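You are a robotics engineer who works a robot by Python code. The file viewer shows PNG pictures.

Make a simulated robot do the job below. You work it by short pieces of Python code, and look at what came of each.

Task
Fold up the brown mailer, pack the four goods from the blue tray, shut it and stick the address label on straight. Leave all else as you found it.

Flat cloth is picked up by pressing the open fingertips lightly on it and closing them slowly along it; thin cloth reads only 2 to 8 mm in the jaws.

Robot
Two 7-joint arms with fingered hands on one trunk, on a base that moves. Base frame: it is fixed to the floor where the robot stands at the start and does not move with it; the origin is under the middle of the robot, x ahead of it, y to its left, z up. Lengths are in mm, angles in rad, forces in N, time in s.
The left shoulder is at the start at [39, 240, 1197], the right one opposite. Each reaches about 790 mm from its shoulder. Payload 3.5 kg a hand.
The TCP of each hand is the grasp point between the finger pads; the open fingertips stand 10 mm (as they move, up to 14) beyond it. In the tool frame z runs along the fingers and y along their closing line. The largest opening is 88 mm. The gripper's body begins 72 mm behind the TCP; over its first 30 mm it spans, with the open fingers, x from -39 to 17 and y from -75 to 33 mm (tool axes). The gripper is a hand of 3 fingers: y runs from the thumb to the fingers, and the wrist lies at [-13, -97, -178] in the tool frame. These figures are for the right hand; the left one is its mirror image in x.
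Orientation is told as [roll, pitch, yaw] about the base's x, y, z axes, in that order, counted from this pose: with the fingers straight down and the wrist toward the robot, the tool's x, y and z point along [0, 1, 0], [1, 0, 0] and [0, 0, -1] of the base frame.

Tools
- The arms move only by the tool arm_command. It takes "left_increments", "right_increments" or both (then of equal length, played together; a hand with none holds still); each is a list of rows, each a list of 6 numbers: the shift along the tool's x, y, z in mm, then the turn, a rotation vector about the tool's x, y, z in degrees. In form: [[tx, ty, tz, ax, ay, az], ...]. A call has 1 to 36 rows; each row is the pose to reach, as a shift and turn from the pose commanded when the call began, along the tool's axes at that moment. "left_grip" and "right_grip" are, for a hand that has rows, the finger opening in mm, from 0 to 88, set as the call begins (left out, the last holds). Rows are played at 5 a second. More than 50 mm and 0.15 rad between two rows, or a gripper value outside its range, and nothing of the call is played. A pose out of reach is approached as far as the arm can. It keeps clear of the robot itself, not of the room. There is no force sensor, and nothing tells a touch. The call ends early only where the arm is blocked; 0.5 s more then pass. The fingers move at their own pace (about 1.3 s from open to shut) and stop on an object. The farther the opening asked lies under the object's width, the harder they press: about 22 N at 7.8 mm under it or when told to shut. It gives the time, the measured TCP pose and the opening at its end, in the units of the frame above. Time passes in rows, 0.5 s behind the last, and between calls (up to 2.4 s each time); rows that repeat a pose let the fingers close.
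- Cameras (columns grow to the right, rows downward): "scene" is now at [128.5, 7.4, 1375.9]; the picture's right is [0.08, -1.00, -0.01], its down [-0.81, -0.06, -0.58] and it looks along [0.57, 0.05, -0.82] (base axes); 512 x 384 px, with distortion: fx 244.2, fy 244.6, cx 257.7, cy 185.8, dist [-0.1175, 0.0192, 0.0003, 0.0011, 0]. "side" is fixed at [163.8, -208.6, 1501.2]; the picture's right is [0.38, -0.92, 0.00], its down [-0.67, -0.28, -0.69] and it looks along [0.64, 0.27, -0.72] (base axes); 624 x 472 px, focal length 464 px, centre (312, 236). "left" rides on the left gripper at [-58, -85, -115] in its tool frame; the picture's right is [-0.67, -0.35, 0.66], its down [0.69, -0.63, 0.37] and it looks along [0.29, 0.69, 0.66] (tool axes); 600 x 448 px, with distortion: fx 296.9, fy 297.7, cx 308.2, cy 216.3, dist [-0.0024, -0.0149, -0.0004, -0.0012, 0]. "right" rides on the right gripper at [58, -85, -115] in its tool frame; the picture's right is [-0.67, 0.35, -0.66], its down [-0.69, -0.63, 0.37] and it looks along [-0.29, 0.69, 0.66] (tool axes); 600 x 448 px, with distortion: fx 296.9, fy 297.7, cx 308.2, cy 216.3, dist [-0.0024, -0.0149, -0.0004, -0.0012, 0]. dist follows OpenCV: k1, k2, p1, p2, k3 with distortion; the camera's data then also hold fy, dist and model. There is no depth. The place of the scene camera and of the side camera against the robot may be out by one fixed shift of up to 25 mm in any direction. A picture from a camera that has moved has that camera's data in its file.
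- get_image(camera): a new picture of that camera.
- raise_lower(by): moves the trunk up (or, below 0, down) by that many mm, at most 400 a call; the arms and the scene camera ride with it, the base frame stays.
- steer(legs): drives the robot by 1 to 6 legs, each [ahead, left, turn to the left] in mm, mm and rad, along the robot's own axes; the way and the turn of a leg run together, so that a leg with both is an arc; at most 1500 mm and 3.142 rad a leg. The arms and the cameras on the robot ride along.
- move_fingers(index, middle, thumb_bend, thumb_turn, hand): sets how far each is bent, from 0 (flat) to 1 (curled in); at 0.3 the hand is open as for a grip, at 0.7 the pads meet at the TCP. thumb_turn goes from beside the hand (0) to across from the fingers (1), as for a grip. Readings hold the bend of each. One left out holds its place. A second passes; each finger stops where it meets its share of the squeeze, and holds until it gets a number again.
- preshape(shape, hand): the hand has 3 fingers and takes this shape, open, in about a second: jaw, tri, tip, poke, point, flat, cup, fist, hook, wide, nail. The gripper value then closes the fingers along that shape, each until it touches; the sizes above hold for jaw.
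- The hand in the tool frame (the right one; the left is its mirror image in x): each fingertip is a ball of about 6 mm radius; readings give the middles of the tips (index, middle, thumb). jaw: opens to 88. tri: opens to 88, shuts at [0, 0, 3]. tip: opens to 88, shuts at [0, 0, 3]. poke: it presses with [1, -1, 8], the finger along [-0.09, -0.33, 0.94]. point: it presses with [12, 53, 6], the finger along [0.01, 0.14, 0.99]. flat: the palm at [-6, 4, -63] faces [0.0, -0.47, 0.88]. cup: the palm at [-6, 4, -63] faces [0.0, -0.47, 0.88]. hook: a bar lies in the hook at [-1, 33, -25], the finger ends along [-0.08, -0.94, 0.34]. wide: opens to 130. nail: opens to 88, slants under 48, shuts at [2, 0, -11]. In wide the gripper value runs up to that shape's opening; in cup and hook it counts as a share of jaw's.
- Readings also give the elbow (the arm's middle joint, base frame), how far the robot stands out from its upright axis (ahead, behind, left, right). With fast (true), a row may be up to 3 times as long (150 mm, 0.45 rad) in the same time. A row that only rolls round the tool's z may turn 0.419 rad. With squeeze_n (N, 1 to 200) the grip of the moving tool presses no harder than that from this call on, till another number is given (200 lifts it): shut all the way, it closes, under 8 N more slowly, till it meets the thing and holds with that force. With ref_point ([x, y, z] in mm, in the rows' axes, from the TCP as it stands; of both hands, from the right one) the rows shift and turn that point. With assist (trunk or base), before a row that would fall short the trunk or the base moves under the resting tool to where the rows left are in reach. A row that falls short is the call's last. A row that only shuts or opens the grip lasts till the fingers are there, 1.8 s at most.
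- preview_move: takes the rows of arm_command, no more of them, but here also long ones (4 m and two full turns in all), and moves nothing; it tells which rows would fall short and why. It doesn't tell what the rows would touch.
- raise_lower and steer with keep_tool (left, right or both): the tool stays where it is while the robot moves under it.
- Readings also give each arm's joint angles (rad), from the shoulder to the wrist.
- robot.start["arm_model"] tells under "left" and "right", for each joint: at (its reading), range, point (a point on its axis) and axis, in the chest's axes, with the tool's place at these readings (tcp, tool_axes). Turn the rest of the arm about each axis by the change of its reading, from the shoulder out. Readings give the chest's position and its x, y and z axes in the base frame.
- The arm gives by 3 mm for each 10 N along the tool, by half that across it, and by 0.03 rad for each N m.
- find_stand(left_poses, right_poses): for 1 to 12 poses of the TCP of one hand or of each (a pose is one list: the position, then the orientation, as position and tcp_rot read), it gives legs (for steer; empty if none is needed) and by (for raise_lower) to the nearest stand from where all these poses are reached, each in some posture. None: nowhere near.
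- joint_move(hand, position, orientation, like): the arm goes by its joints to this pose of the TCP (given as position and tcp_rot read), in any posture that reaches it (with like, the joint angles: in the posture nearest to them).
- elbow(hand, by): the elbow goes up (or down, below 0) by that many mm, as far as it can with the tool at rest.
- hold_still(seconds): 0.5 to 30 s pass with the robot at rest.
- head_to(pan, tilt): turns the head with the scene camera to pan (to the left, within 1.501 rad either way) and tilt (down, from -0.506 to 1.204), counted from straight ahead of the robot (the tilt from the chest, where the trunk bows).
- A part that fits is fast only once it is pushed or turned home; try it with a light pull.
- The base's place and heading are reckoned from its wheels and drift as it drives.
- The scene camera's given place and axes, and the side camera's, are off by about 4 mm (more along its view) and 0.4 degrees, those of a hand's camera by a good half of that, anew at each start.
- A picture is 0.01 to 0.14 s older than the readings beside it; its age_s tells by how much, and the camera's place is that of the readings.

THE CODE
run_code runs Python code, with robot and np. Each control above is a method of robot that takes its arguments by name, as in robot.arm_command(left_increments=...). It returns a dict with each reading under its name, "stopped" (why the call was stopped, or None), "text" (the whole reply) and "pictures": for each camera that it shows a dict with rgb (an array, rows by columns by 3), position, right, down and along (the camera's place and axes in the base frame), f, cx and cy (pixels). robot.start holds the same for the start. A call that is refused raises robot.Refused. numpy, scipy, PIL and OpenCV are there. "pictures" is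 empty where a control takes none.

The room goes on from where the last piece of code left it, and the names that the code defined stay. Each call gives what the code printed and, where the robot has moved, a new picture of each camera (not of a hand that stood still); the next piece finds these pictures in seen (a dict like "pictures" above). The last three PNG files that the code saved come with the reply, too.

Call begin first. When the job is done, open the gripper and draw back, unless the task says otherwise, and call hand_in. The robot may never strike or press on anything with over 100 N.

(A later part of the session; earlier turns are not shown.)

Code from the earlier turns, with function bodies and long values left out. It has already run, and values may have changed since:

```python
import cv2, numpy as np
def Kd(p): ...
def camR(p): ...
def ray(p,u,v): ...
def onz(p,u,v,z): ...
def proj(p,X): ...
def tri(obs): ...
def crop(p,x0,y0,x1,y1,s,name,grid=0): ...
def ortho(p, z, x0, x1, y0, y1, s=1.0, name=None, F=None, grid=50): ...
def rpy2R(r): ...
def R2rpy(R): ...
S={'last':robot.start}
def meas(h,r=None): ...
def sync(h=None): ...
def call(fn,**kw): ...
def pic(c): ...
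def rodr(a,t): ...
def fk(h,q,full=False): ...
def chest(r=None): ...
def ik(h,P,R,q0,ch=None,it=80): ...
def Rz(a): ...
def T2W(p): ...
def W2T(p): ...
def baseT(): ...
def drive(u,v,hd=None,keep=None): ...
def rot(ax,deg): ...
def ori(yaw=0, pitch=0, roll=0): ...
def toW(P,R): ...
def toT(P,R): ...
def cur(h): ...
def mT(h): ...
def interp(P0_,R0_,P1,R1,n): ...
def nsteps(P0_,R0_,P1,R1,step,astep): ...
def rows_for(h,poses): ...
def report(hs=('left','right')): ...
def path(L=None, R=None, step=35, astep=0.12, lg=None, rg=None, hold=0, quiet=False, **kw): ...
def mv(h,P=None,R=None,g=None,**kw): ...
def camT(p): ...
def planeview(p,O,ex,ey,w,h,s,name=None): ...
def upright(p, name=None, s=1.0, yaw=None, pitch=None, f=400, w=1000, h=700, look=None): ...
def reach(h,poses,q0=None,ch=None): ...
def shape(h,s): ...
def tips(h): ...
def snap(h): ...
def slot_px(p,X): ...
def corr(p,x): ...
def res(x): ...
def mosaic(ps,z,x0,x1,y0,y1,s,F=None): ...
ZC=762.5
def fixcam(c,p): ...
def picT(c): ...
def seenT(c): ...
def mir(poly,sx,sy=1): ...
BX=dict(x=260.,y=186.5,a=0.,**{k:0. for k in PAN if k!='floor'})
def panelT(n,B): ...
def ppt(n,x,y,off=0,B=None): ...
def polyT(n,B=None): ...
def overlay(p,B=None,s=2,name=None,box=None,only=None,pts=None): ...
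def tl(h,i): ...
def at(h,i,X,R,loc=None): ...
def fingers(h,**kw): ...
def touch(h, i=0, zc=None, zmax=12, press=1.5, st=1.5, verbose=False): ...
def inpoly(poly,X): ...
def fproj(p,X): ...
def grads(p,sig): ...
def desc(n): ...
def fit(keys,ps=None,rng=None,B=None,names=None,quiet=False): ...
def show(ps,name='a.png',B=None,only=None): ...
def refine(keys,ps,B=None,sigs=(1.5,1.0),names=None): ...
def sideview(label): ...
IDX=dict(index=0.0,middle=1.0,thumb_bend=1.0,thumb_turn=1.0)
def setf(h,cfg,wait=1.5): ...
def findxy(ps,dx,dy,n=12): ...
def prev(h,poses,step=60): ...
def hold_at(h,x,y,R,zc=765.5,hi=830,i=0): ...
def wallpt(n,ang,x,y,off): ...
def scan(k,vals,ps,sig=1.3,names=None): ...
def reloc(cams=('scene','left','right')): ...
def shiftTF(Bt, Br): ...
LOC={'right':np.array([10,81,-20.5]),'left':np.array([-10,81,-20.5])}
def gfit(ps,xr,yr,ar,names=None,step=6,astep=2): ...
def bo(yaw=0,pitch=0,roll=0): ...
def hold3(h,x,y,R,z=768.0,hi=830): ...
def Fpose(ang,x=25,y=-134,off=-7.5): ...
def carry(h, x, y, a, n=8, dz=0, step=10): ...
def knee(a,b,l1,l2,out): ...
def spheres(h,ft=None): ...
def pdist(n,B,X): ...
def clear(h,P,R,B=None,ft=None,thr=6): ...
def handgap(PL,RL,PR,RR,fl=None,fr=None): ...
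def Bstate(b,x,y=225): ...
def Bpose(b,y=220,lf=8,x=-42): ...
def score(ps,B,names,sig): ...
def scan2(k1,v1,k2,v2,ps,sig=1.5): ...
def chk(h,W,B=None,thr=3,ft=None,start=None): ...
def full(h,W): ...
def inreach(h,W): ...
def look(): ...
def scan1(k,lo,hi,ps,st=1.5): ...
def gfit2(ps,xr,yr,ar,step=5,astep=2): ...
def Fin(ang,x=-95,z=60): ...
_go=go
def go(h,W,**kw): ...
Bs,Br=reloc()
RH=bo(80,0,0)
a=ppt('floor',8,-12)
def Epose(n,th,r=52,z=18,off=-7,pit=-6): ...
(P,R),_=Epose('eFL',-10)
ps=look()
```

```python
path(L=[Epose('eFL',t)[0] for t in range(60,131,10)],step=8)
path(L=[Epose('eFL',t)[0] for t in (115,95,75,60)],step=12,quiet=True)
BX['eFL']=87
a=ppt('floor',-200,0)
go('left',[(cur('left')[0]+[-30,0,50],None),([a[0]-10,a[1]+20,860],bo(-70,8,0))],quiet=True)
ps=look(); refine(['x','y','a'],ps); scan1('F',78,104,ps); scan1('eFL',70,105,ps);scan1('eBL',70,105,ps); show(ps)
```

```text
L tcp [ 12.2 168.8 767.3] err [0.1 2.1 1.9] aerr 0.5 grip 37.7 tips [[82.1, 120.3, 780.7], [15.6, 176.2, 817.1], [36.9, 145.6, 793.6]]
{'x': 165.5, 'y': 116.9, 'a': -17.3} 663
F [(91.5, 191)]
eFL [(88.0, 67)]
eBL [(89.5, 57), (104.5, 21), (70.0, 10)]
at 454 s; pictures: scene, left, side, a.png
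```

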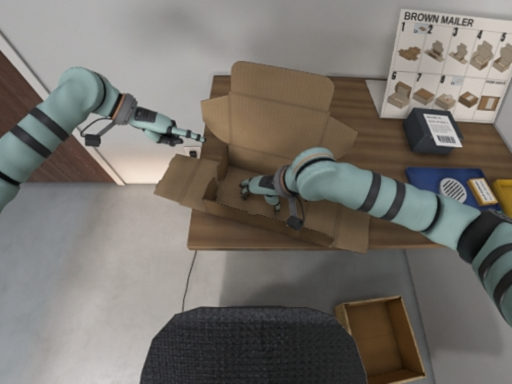

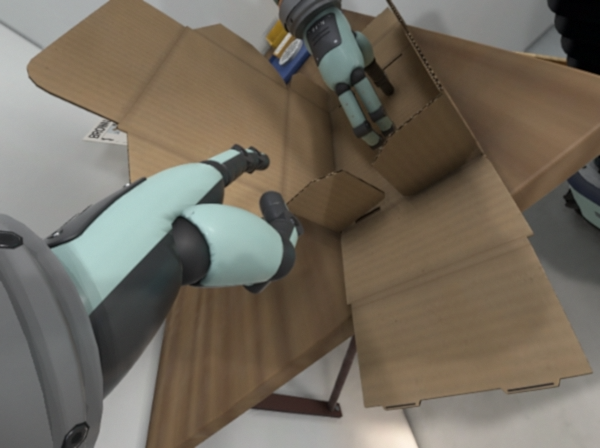

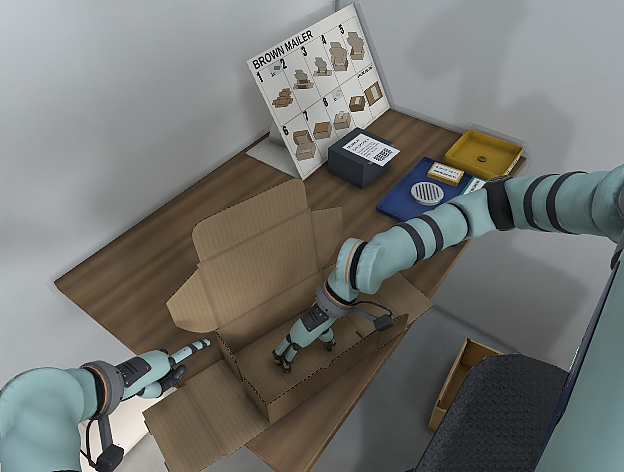

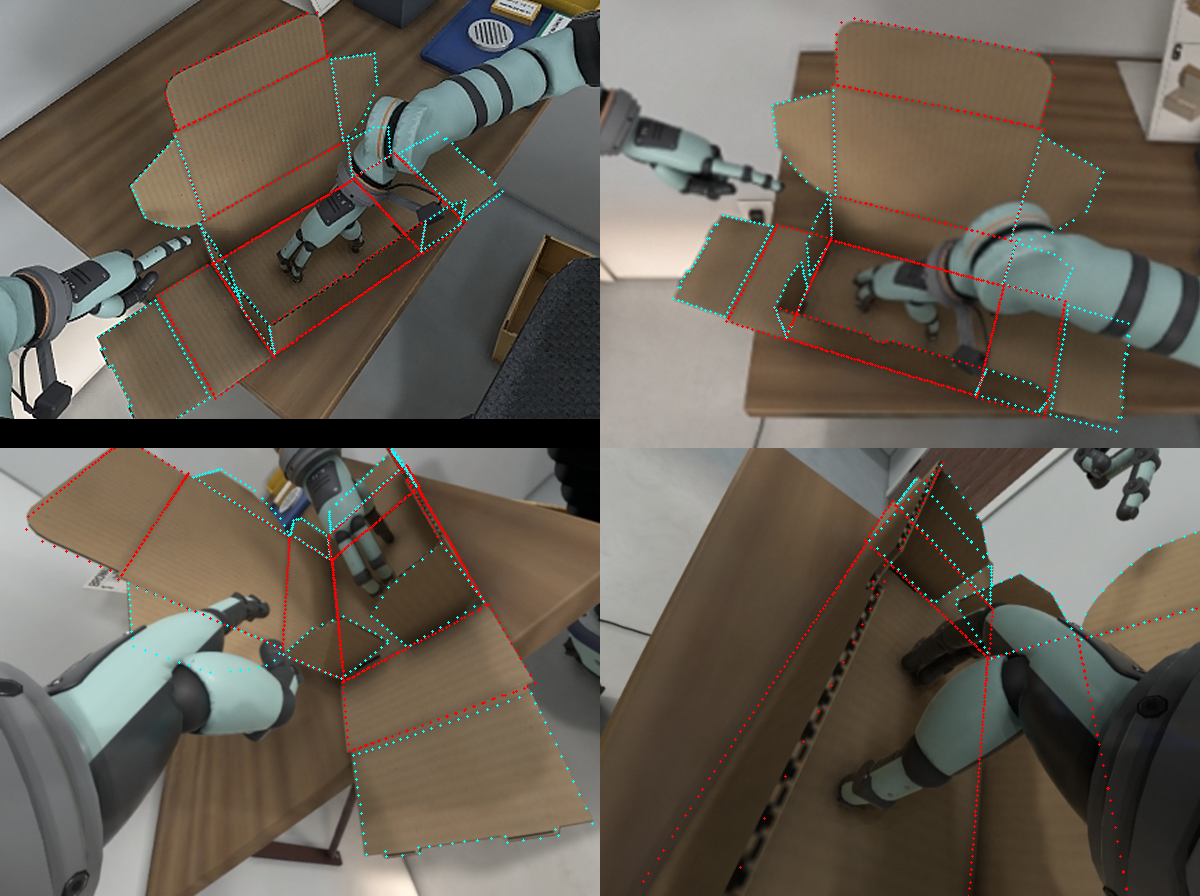

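```python
P,R=cur('right'); path(R=[(P+[0,0,30],R),(P+[10,0,100],R),(P+[190,-20,120],bo(80,0,0))],quiet=True)
shape('left','jaw'); setf('right',IDX,0); mv('left',g=70,hold=6,quiet=True); print(S['last']['right_fingertips'])
RH=bo(-75,0,0); a=ppt('floor',-8,-12)
go('left',[([a[0]-60,a[1]+10,890],RH),([a[0],a[1],870],RH),([a[0],a[1],782],RH)],quiet=True)
path(L=[([a[0],a[1],763],RH)],step=4)
for n in ('eBR','eFR'):
    for th in (0,60,130): q,B=Epose(n,th); print(th,clear('right',*q,B),handgap(*mT('left'),*q))
(P,R),_=Epose('eBR',-12)
go('right',[(P+[40,-10,100],R),(P+[25,0,0],R),(P,R)],quiet=True)
assert inreach('right',[Epose('eBR',t)[0] for t in range(0,131,20)])
path(R=[Epose('eBR',t)[0] for t in range(0,51,10)],step=7)
ps=look(); refine(['x','y','a'],ps); scan2('B',np.arange(74,98,1.5),'lid',np.arange(-8,10,2),ps); scan1('eBR',10,60,ps); show(ps); print(tl('right',0))
```

```text
right [0.13, 0.72, 0.91, 1.0] [[9.0, 69.5, -9.1], [-8.6, 7.5, -4.3], [6.5, 18.4, -15.9]]
[[10.6, 80.1, -21.1], [-8.8, -6.5, -48.0], [10.4, 29.8, -28.8]]
L tcp [155.7 110.6 772. ] err [1.4 2.9 9. ] aerr 0.9 grip 69.0 tips [[196.7, 104.6, 769.7], [195.7, 117.9, 770.3], [112.5, 112.3, 769.5]]
0 {'idx/eBR': -1, 'idxtip/eBR': 0} (132, 'mid', 'idxtip')
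60 {'idx/eBR': 4, 'idxtip/eBR': 0} (96, 'mid', 'idxtip')
130 {'idxtip/eBR': 1} (38, 'mid', 'idxtip')
0 {'idx/eFR': 2, 'idxtip/eFR': 1} (135, 'idx', 'idxtip')
60 {'idx/eFR': 6, 'idxtip/eFR': 1} (99, 'idx', 'idxtip')
130 {'idx/eFR': 5, 'idxtip/eFR': 0} (41, 'idx', 'idxtip')
R tcp [400.  114.8 775.8] err [-2.1 -0.9  1.3] aerr 0.5 grip 38.2 tips [[315.3, 113.6, 790.2], [402.1, 123.3, 824.3], [366.9, 106.1, 801.4]]
{'x': 164.8, 'y': 117.8, 'a': -16.9} 372
[(273, 86.0, 2.0), (272, 84.5, 4.0), (261, 84.5, 6.0), (240, 83.0, 8.0), (239, 86.0, 4.0)]
eBR [(55.0, 44), (11.5, 5)]
[  5.9  82.6 -23. ]
at 473 s; pictures: scene, right, left, side, a.png
```

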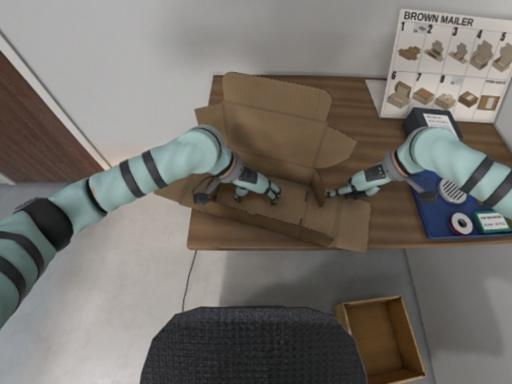

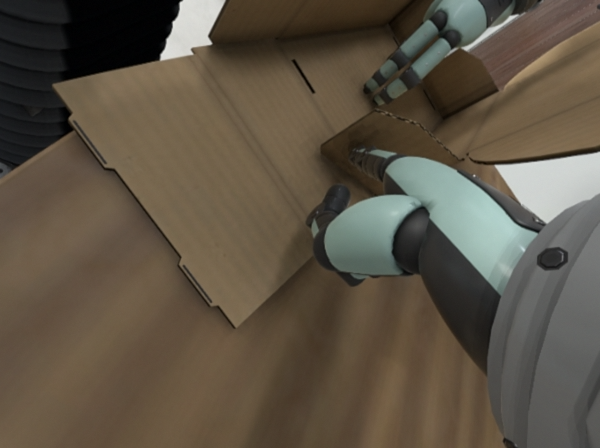

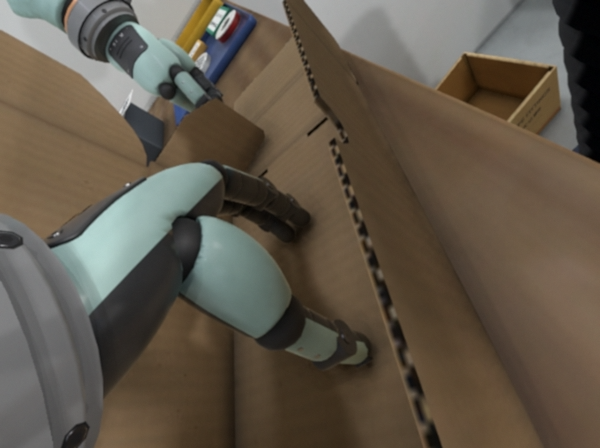

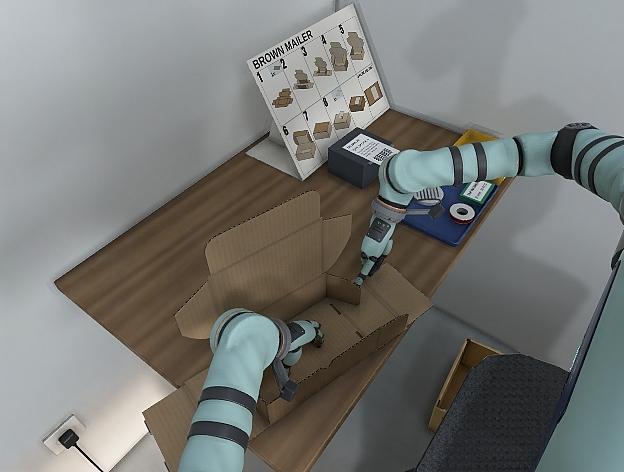

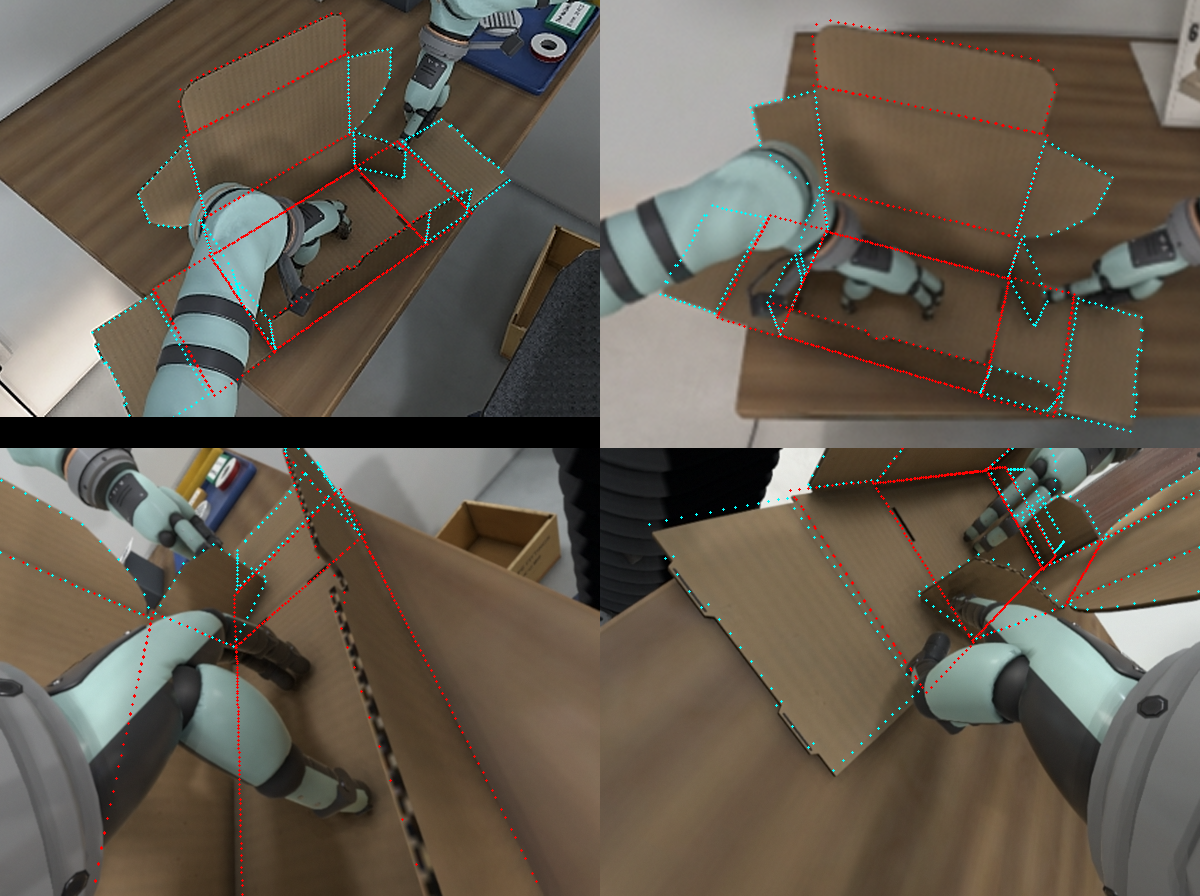

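```python
path(R=[Epose('eBR',t)[0] for t in range(60,131,10)],step=8)
path(R=[Epose('eBR',t)[0] for t in (115,95,75,60)],step=12,quiet=True)
BX['eBR']=88
(P,R),_=Epose('eFR',-10)
W=[(cur('right')[0]+[20,0,90],None),(P+[0,15,100],R),(P+[0,0,30],R),(P,R)]
print(chk('right',W)); reach('right',full('right',W))
ps=look(); refine(['x','y','a'],ps); scan2('B',np.arange(74,98,1.5),'lid',np.arange(-8,10,2),ps); scan1('eBR',70,105,ps); show(ps)
```

```text
R tcp [325.9  87.6 772.4] err [-2.3 -2.2  1.6] aerr 0.8 grip 40.1 tips [[242.7, 118.7, 790.9], [331.6, 94.4, 820.8], [292.3, 93.7, 798.2]]
{}
right [412.5 109.1 860.6] err (0, 0) q [0.73, 1.27, -0.73, 1.89, 2.1, -1.31, -0.51] elbow [ 656.6 -117.7 1078.7]
right [363.  -40.4 868.2] err (np.float64(25.3), np.float64(2.9)) q [0.03, 0.59, 0.0, 2.49, 1.68, -2.11, 0.5] elbow [ 562.7 -259.8  890.3]
right [363.  -55.4 798.2] err (np.float64(16.4), np.float64(1.7)) q [-0.23, 0.27, 0.0, 2.49, 1.34, -2.04, 0.1] elbow [ 475.5 -349.1  862.8]
right [363.  -55.4 768.2] err (0, 0) q [-0.28, 0.2, -0.01, 2.42, 1.23, -1.94, -0.07] elbow [ 454.8 -365.4  862.7]
{'x': 165.1, 'y': 120.5, 'a': -15.1} 350
[(228, 74.0, -6.0), (216, 74.0, -8.0), (210, 74.0, -4.0), (199, 75.5, -6.0), (197, 74.0, -2.0)]
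eBR [(74.5, 27), (101.5, 8)]
at 479 s; pictures: scene, right, left, side, a.png
```

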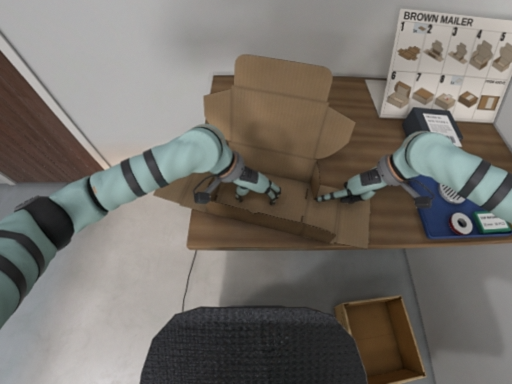

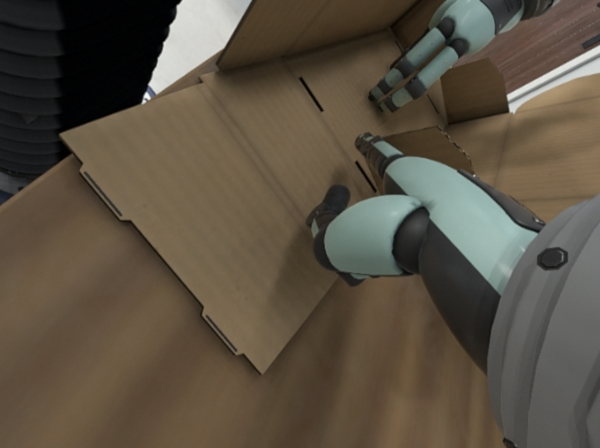

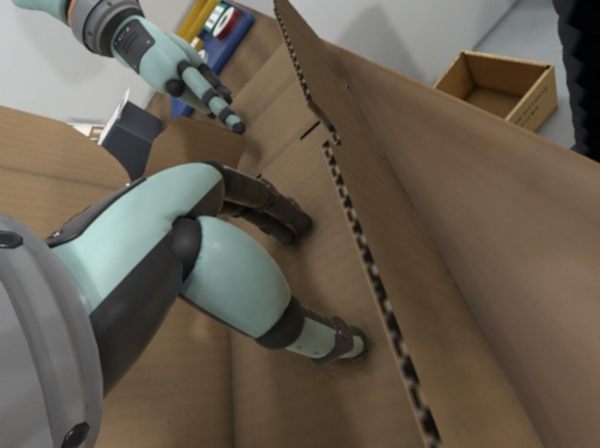

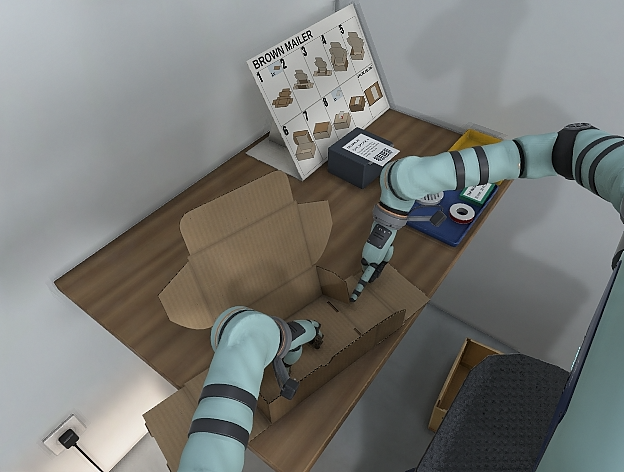

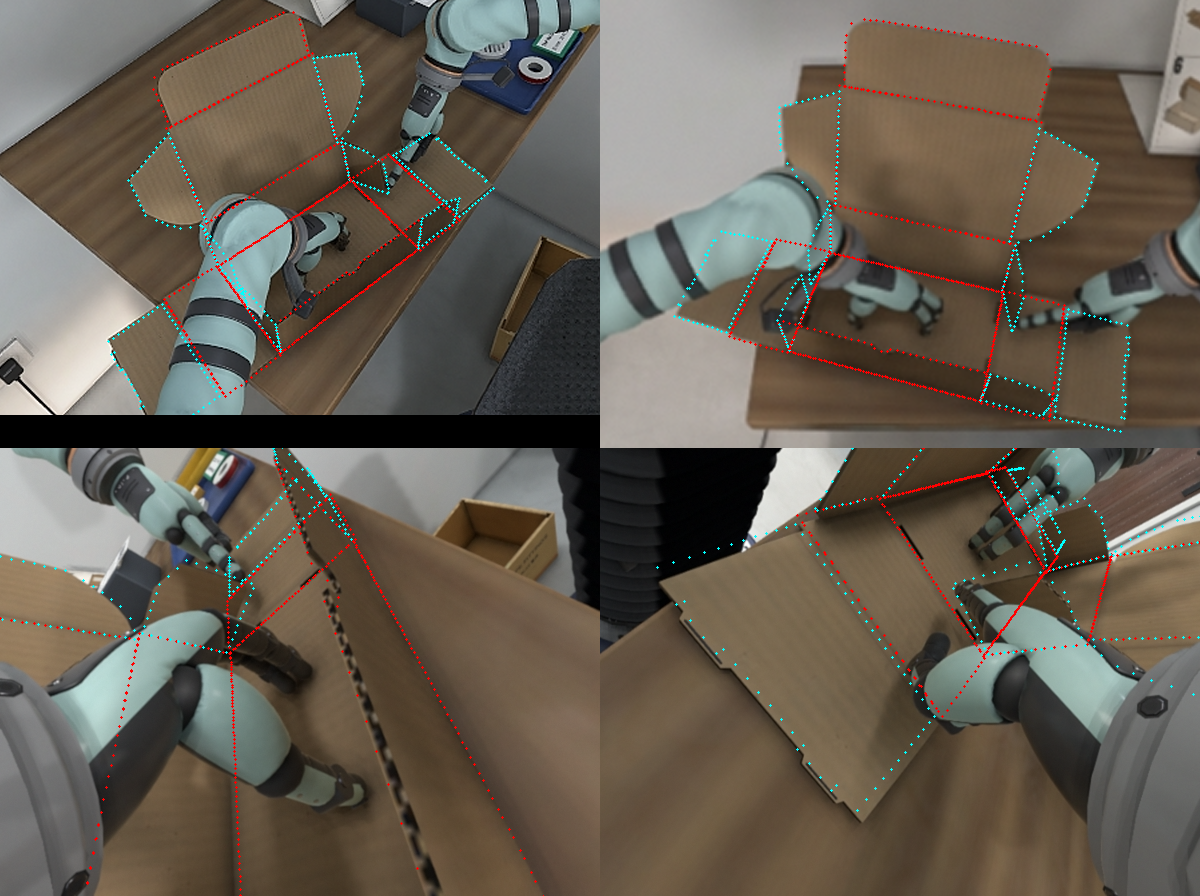

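```python
print(rot('z',-BX['a'])@(tips('right')[0]-[BX['x'],BX['y'],ZC]), tl('right',0))
d=rot('z',BX['a'])
path(R=[(cur('right')[0]+d@[8,-14,0],None),(cur('right')[0]+d@[55,-14,15],None)],step=8)
ps=look(); refine(['x','y','a'],ps); scan2('B',np.arange(64,92,1.5),'lid',np.arange(-10,10,2),ps); scan1('eBR',55,105,ps); show(ps)
```

```text
[137.1  15.   30.4] [ 11.   86.7 -30.4]
R tcp [441.6  79.5 786.5] err [-0.3 -1.8  0.9] aerr 0.2 grip 36.7 tips [[358.4, 77.1, 800.1], [443.8, 88.0, 834.9], [408.2, 71.8, 812.0]]
{'x': 165.4, 'y': 120.8, 'a': -15.0} 441
[(299, 76.0, 6.0), (298, 77.5, 2.0), (293, 76.0, 4.0), (293, 74.5, 8.0), (286, 77.5, 4.0)]
eBR [(73.0, 26), (101.5, 11), (56.5, 5)]
at 481 s; pictures: scene, right, side, a.png
```

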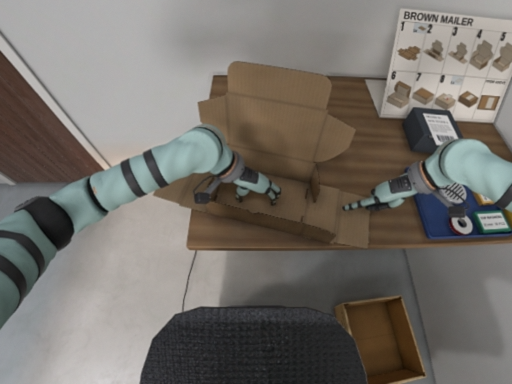

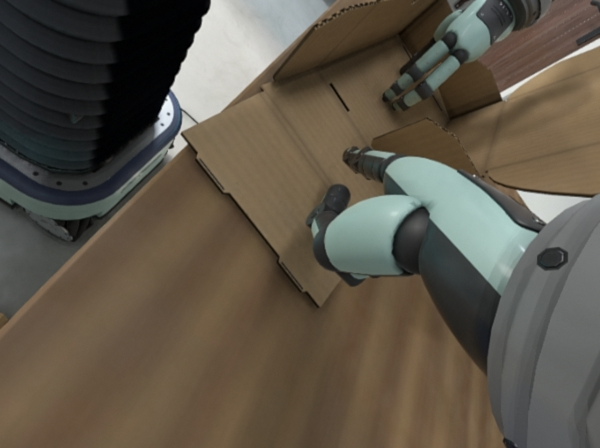

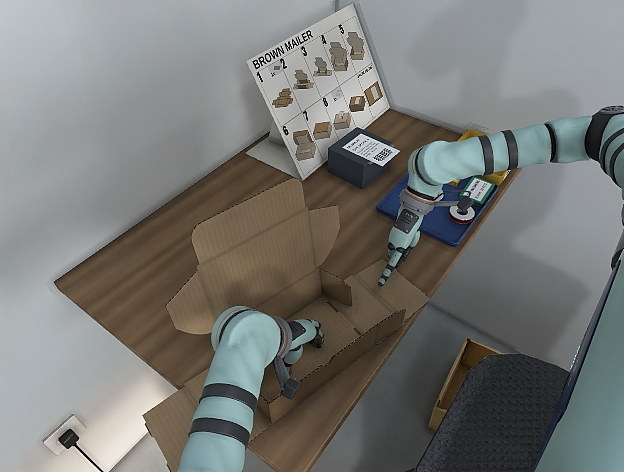

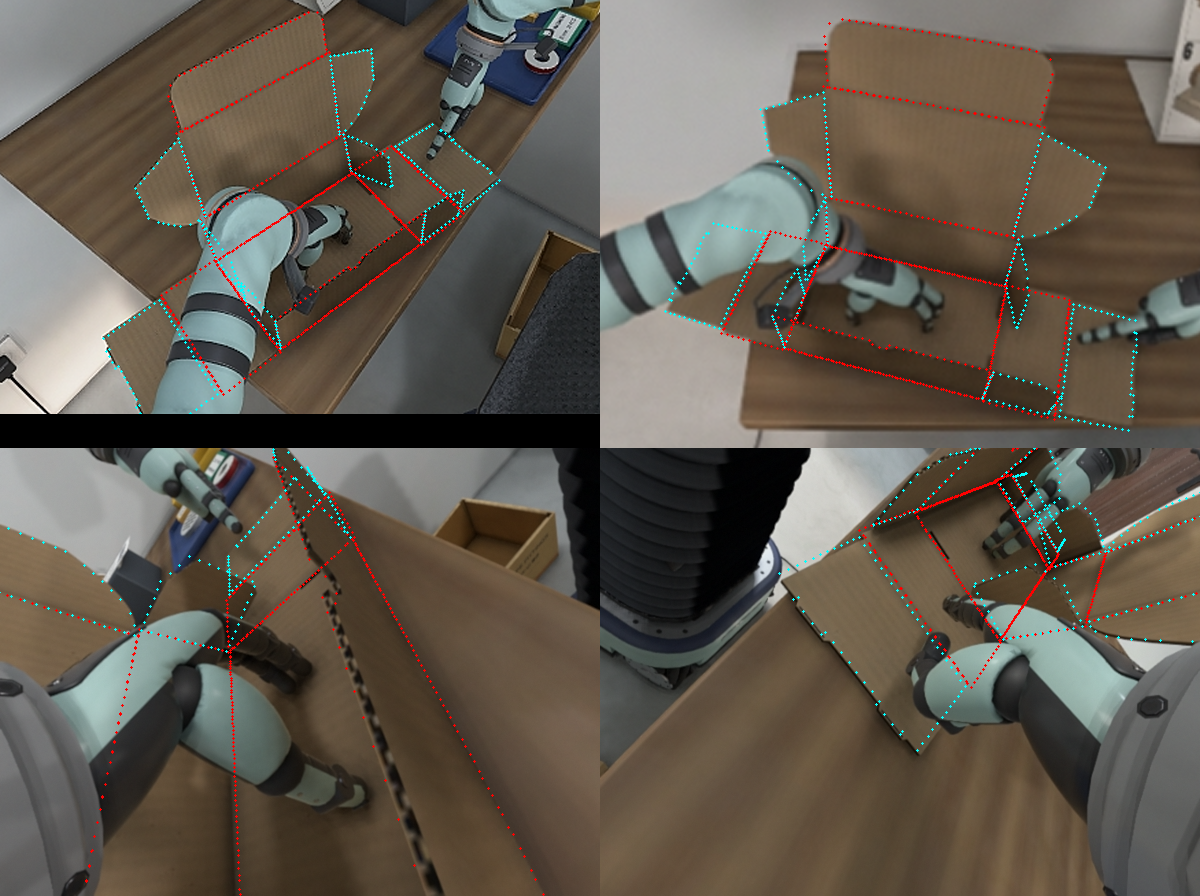

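```python
BX.update(B=77,lid=3)
E2=lambda t:Epose('eBR',t,r=48,z=28,pit=0)[0]
P,R=E2(58)
go('right',[(P,R)],quiet=True)
path(R=[E2(t) for t in range(66,133,11)],step=8)
print(tl('right',0))
path(R=[E2(t) for t in (115,95,75,60)],step=12,quiet=True)
path(R=[(cur('right')[0]+d@[45,-5,15],None)],quiet=True)
ps=look(); refine(['x','y','a'],ps); scan2('B',np.arange(64,92,1.5),'lid',np.arange(-10,10,2),ps); scan1('eBR',55,105,ps);scan1('F',80,100,ps); show(ps)
E3=lambda t:Epose('eFR',t,pit=np.interp(t,[0,50],[4,-3]),z=np.interp(t,[0,50,100],[21,20,28]))
for t in (0,40,90,130): q,B=E3(t); print(clear('right',*q,B))
P,R=E3(-10)[0]
W=[(cur('right')[0]+[0,0,40],None),(P+[55,15,45],R),(P+[45,-5,0],R),(P,R)]
print(chk('right',W)); reach('right',full('right',W)+[E3(t)[0] for t in (40,90,130)]); print(inreach('right',W+[E3(t)[0] for t in (40,90,130)]))
```

```text
R tcp [330.6 106.7 778.6] err [-1.  -1.6  1. ] aerr 0.3 grip 36.8 tips [[252.2, 134.1, 800.8], [340.4, 111.4, 826.6], [299.3, 110.7, 807.4]]
[ 10.8  82.4 -22.2]
{'x': 166.7, 'y': 122.1, 'a': -14.7} 704
[(326, 77.5, 2.0), (321, 76.0, 4.0), (300, 74.5, 6.0), (274, 79.0, 0.0), (272, 79.0, -2.0)]
eBR [(89.5, 37), (101.5, 17), (59.5, 0)]
F [(90.5, 178)]
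{'idx/eFR': 2, 'idxtip/eFR': -1}
{'idx/eFR': 4, 'idxtip/eFR': -2}
{'idx/eFR': 5, 'idxtip/eFR': -2}
{'idx/eFR': 5, 'idxtip/eFR': -2}
{}
right [434.1 112.7 832. ] err (0, 0) q [0.63, 1.25, -0.68, 1.76, 2.22, -1.28, -0.79] elbow [ 659.4 -131.8 1061.7]
right [423.6 -26.7 801.7] err (np.float64(0.2), np.float64(0.0)) q [-0.09, 1.56, -0.51, 2.35, 1.14, -0.42, 0.06] elbow [ 696.8 -250.3 1122. ]
right [413.6 -46.7 756.7] err (0, 0) q [-0.14, 1.39, -0.57, 2.3, 0.99, -0.46, 0.05] elbow [ 689.5 -271.7 1072. ]
right [368.6 -41.7 756.7] err (np.float64(0.1), np.float64(0.0)) q [-0.09, 1.2, -0.57, 2.34, 0.91, -0.71, 0.19] elbow [ 670.9 -274.3 1017.5]
right [380.2   9.6 763.4] err (0, 0) q [0.25, 1.26, -0.72, 2.22, 1.24, -0.81, 0.06] elbow [ 672.5 -203.6 1034.5]
right [356.4  63.3 771.4] err (0, 0) q [0.57, 1.16, -0.87, 2.01, 1.61, -0.97, -0.29] elbow [ 648.  -135.4 1027.7]
right [321.1  82.  773.1] err (0, 0) q [0.71, 1.04, -0.93, 1.89, 1.76, -1.1, -0.45] elbow [ 619.3  -96.3 1014.6]
True
at 488 s; pictures: scene, right, side, a.png
```

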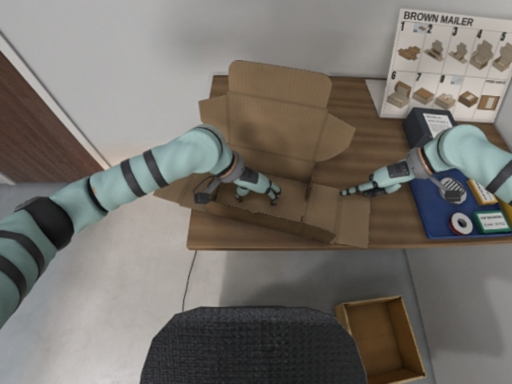

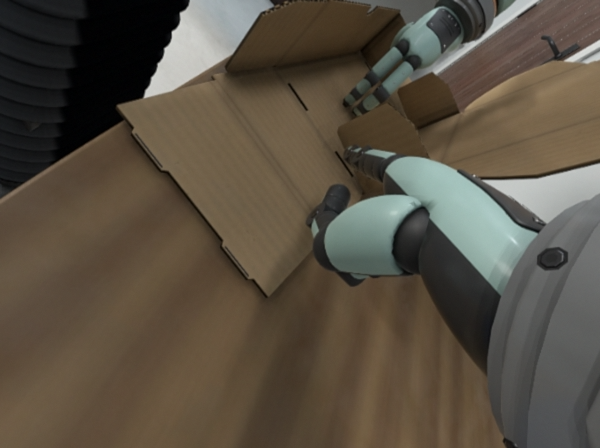

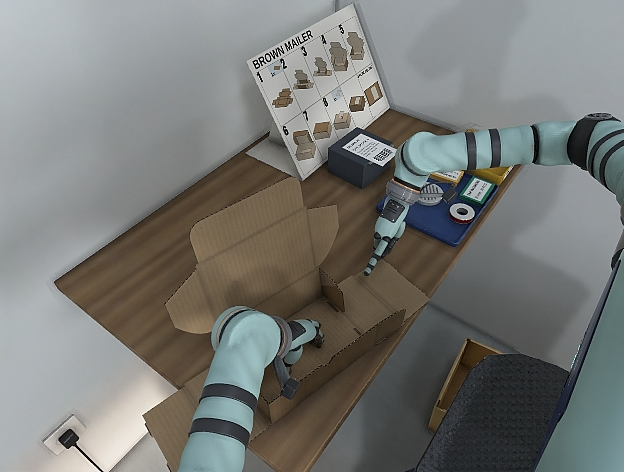

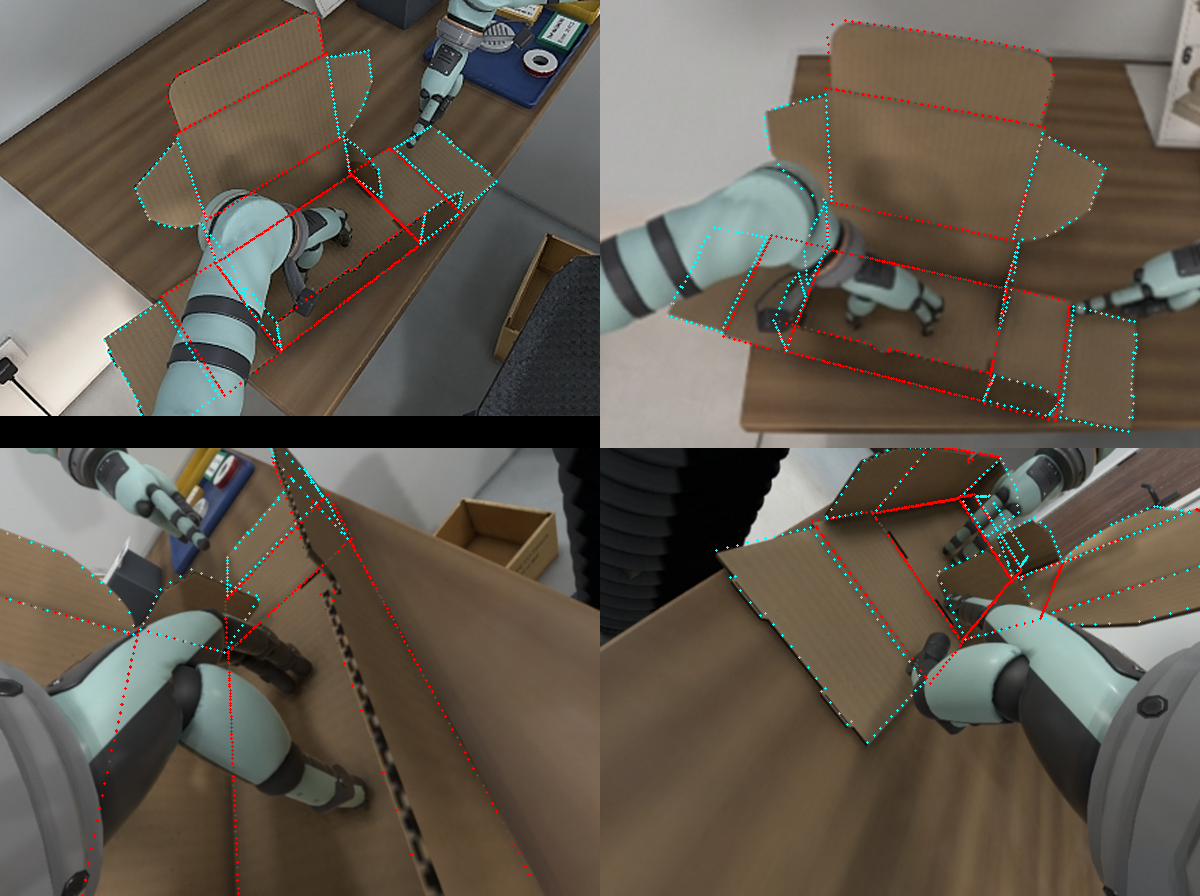

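```python
go('right',W,quiet=True)
path(R=[E3(t)[0] for t in range(0,51,10)],step=7)
ps=look(); B0=dict(BX); refine(['x','y','a'],ps); scan1('eFR',10,65,ps)
if abs(BX['a']-B0['a'])<2.5 and BX['eFR']>35:
    path(R=[E3(t)[0] for t in list(range(60,121,10))+[128]],step=8)
    path(R=[E3(t)[0] for t in (115,95,75,60)],step=12,quiet=True)
    path(R=[(cur('right')[0]+d@[40,15,40],None)],quiet=True)
    ps=look(); refine(['x','y','a'],ps); scan1('F',80,100,ps); scan1('eFR',60,105,ps)
show(ps)
```

```text
R tcp [377.9  17.9 765.4] err [-0.  -2.1  0.2] aerr 0.5 grip 34.6 tips [[305.5, 48.9, 778.4], [385.6, 23.5, 813.7], [345.5, 23.2, 792.7]]
{'x': 167.0, 'y': 122.1, 'a': -14.7} 603
eFR [(53.5, 42), (29.5, 32), (14.5, 20)]
R tcp [323.1  79.9 775. ] err [-0.1 -1.8  1.9] aerr 0.3 grip 37.4 tips [[239.7, 78.7, 793.5], [327.7, 88.3, 823.3], [291.4, 71.1, 802.3]]
{'x': 166.9, 'y': 121.1, 'a': -14.4} 702
F [(89.0, 176), (99.5, 76)]
eFR [(88.5, 70)]
at 501 s; pictures: scene, right, side, a.png
```

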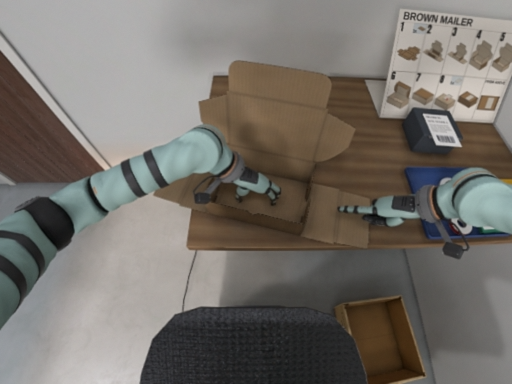

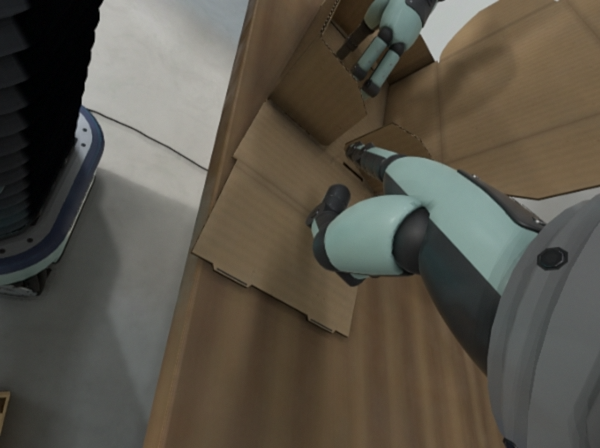

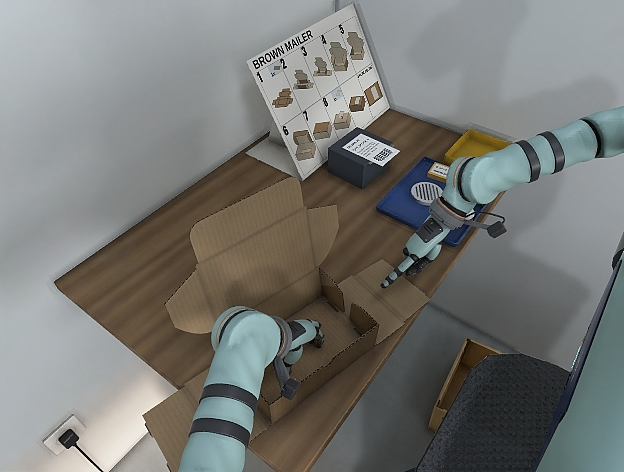

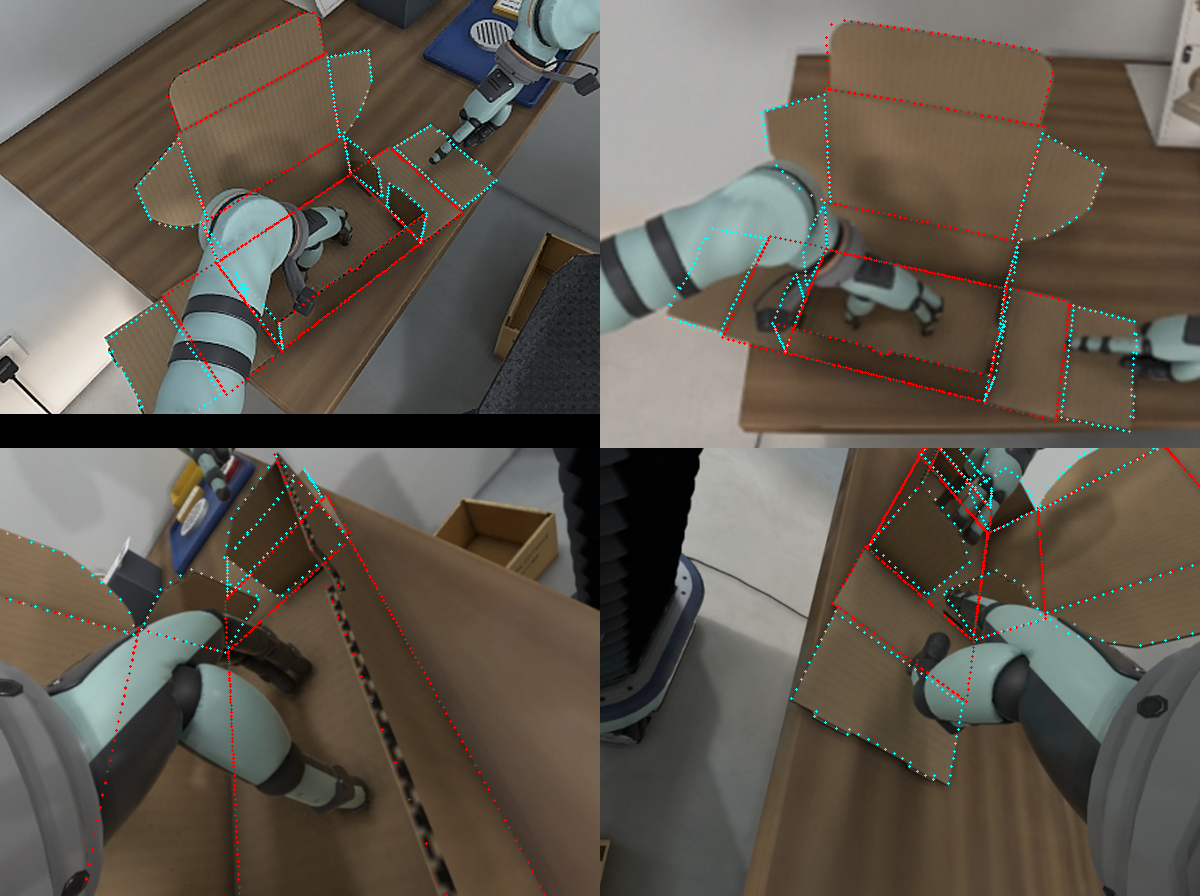

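```python
P,R=cur('left'); path(L=[(P+[0,0,30],R),(P+[-10,0,110],R),(P+[-150,20,130],R)],quiet=True)
shape('right','jaw'); mv('right',g=35,hold=6,quiet=True)
def pinchF(h,x=38):
    g=ppt('F',x,-126); R=bo(0,0,0); k='L' if h=='left' else 'R'
    go(h,[(g+[0,0,70],R)],quiet=True); path(**{k:[(g,R)]},step=15,quiet=True)
    mv(h,g=0,hold=6,squeeze_n=15,quiet=True); print('pinch',S['last'][h+'_grip_width'],S['last'][h+'_fingertips'])
def unpinch(h):
    mv(h,g=35,hold=4,quiet=True); mv(h,cur(h)[0]+[0,0,70],quiet=True)
go('right',[([330,90,900],ori(30,0,0))],quiet=True)
pinchF('right')
carry('right',172,110,-24)
unpinch('right')
go('right',[([400,60,900],ori(45,0,0))],quiet=True)
ps=look(); gfit2(ps,(162,182),(100,120),(-28,-20)); scan2('B',np.arange(70,92,1.5),'lid',np.arange(-6,10,2),ps); scan1('F',78,100,ps); refine(['x','y','a'],ps); show(ps)
```

```text
right 4 right hand would fall short: row 4 (row 4: joint 7 at its end (1 is at the shoulder); short by 17.0 mm and 0.087 rad; the last pose is in reach with the trunk moved by -50.0 mm; with assist the robot looks for a place from which the rows are in reach)
not moved
Traceback (most recent call last):
  File "code78", line 11, in <module>
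    pinchF('right')
    ~~~~~~^^^^^^^^^
  File "code78", line 6, in pinchF
    go(h,[(g+[0,0,70],R)],quiet=True); path(**{k:[(g,R)]},step=15,quiet=True)
    ~~^^^^^^^^^^^^^^^^^^^^^^^^^^^^^^^
  File "code70", line 4, in go
    if not _go(h,W,**kw): raise RuntimeError('move not done')
                          ^^^^^^^^^^^^^^^^^^^^^^^^^^^^^^^^^^^
RuntimeError: move not done
at 509 s; pictures: scene, right, left, side
```

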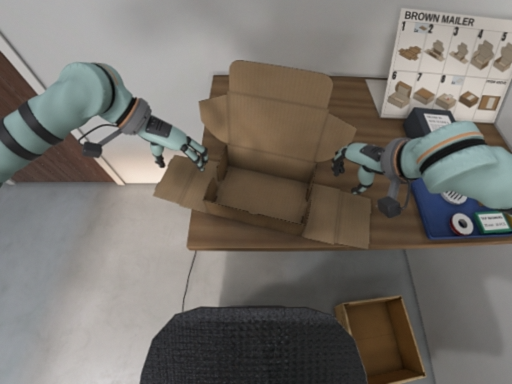

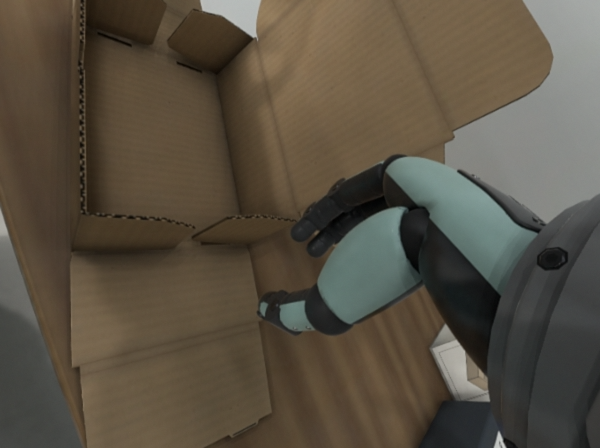

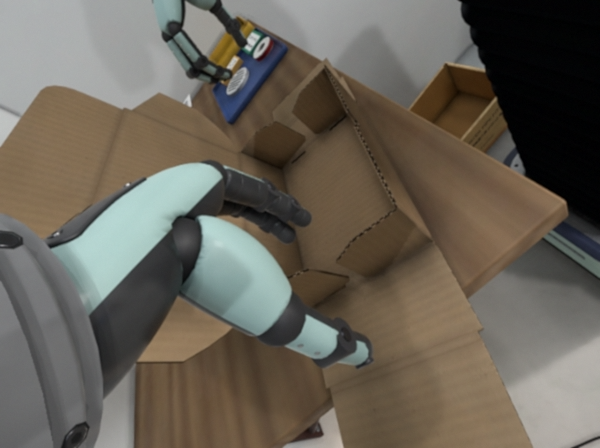

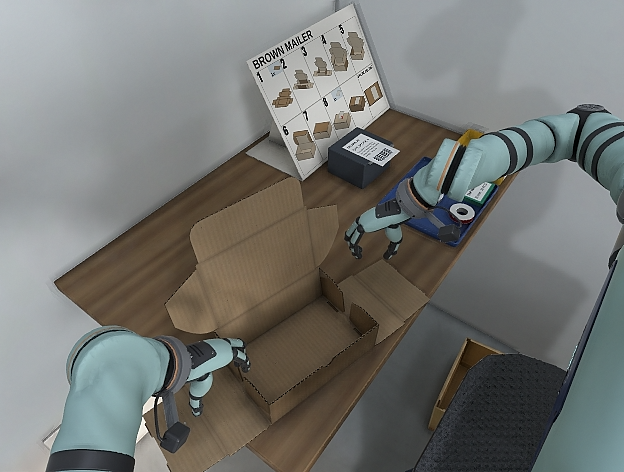

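```python
go('right',[([420,70,900],ori(45,0,0))],quiet=True)
mv('left',g=35,hold=4,quiet=True)
pinchF('left',-38)
carry('left',172,110,-24)
unpinch('left')
ps=look(); gfit2(ps,(162,182),(100,120),(-28,-20)); scan2('B',np.arange(70,92,1.5),'lid',np.arange(-6,10,2),ps); scan1('F',78,100,ps); refine(['x','y','a'],ps); show(ps)
```

```text
pinch 0.0 [[-8.9, 2.9, 3.0], [10.8, 1.6, 3.1], [-0.7, -7.6, 2.8]]
L tcp [109.4  60.2 819. ] err [1.3 0.5 2.3] aerr 0.3 grip 0.0 tips [[114.0, 61.8, 816.5], [99.7, 65.9, 815.9], [107.1, 53.5, 816.5]]
{'x': 168.4, 'y': 119.3, 'a': -17.7} 181
[(308, 82.0, -2.0), (303, 82.0, 0.0), (300, 83.5, -4.0), (299, 80.5, 2.0), (293, 80.5, 0.0)]
F [(87.0, 79), (78.0, 38)]
{'x': 164.4, 'y': 115.0, 'a': -16.3} 709
at 525 s; pictures: scene, right, left, side, a.png
```

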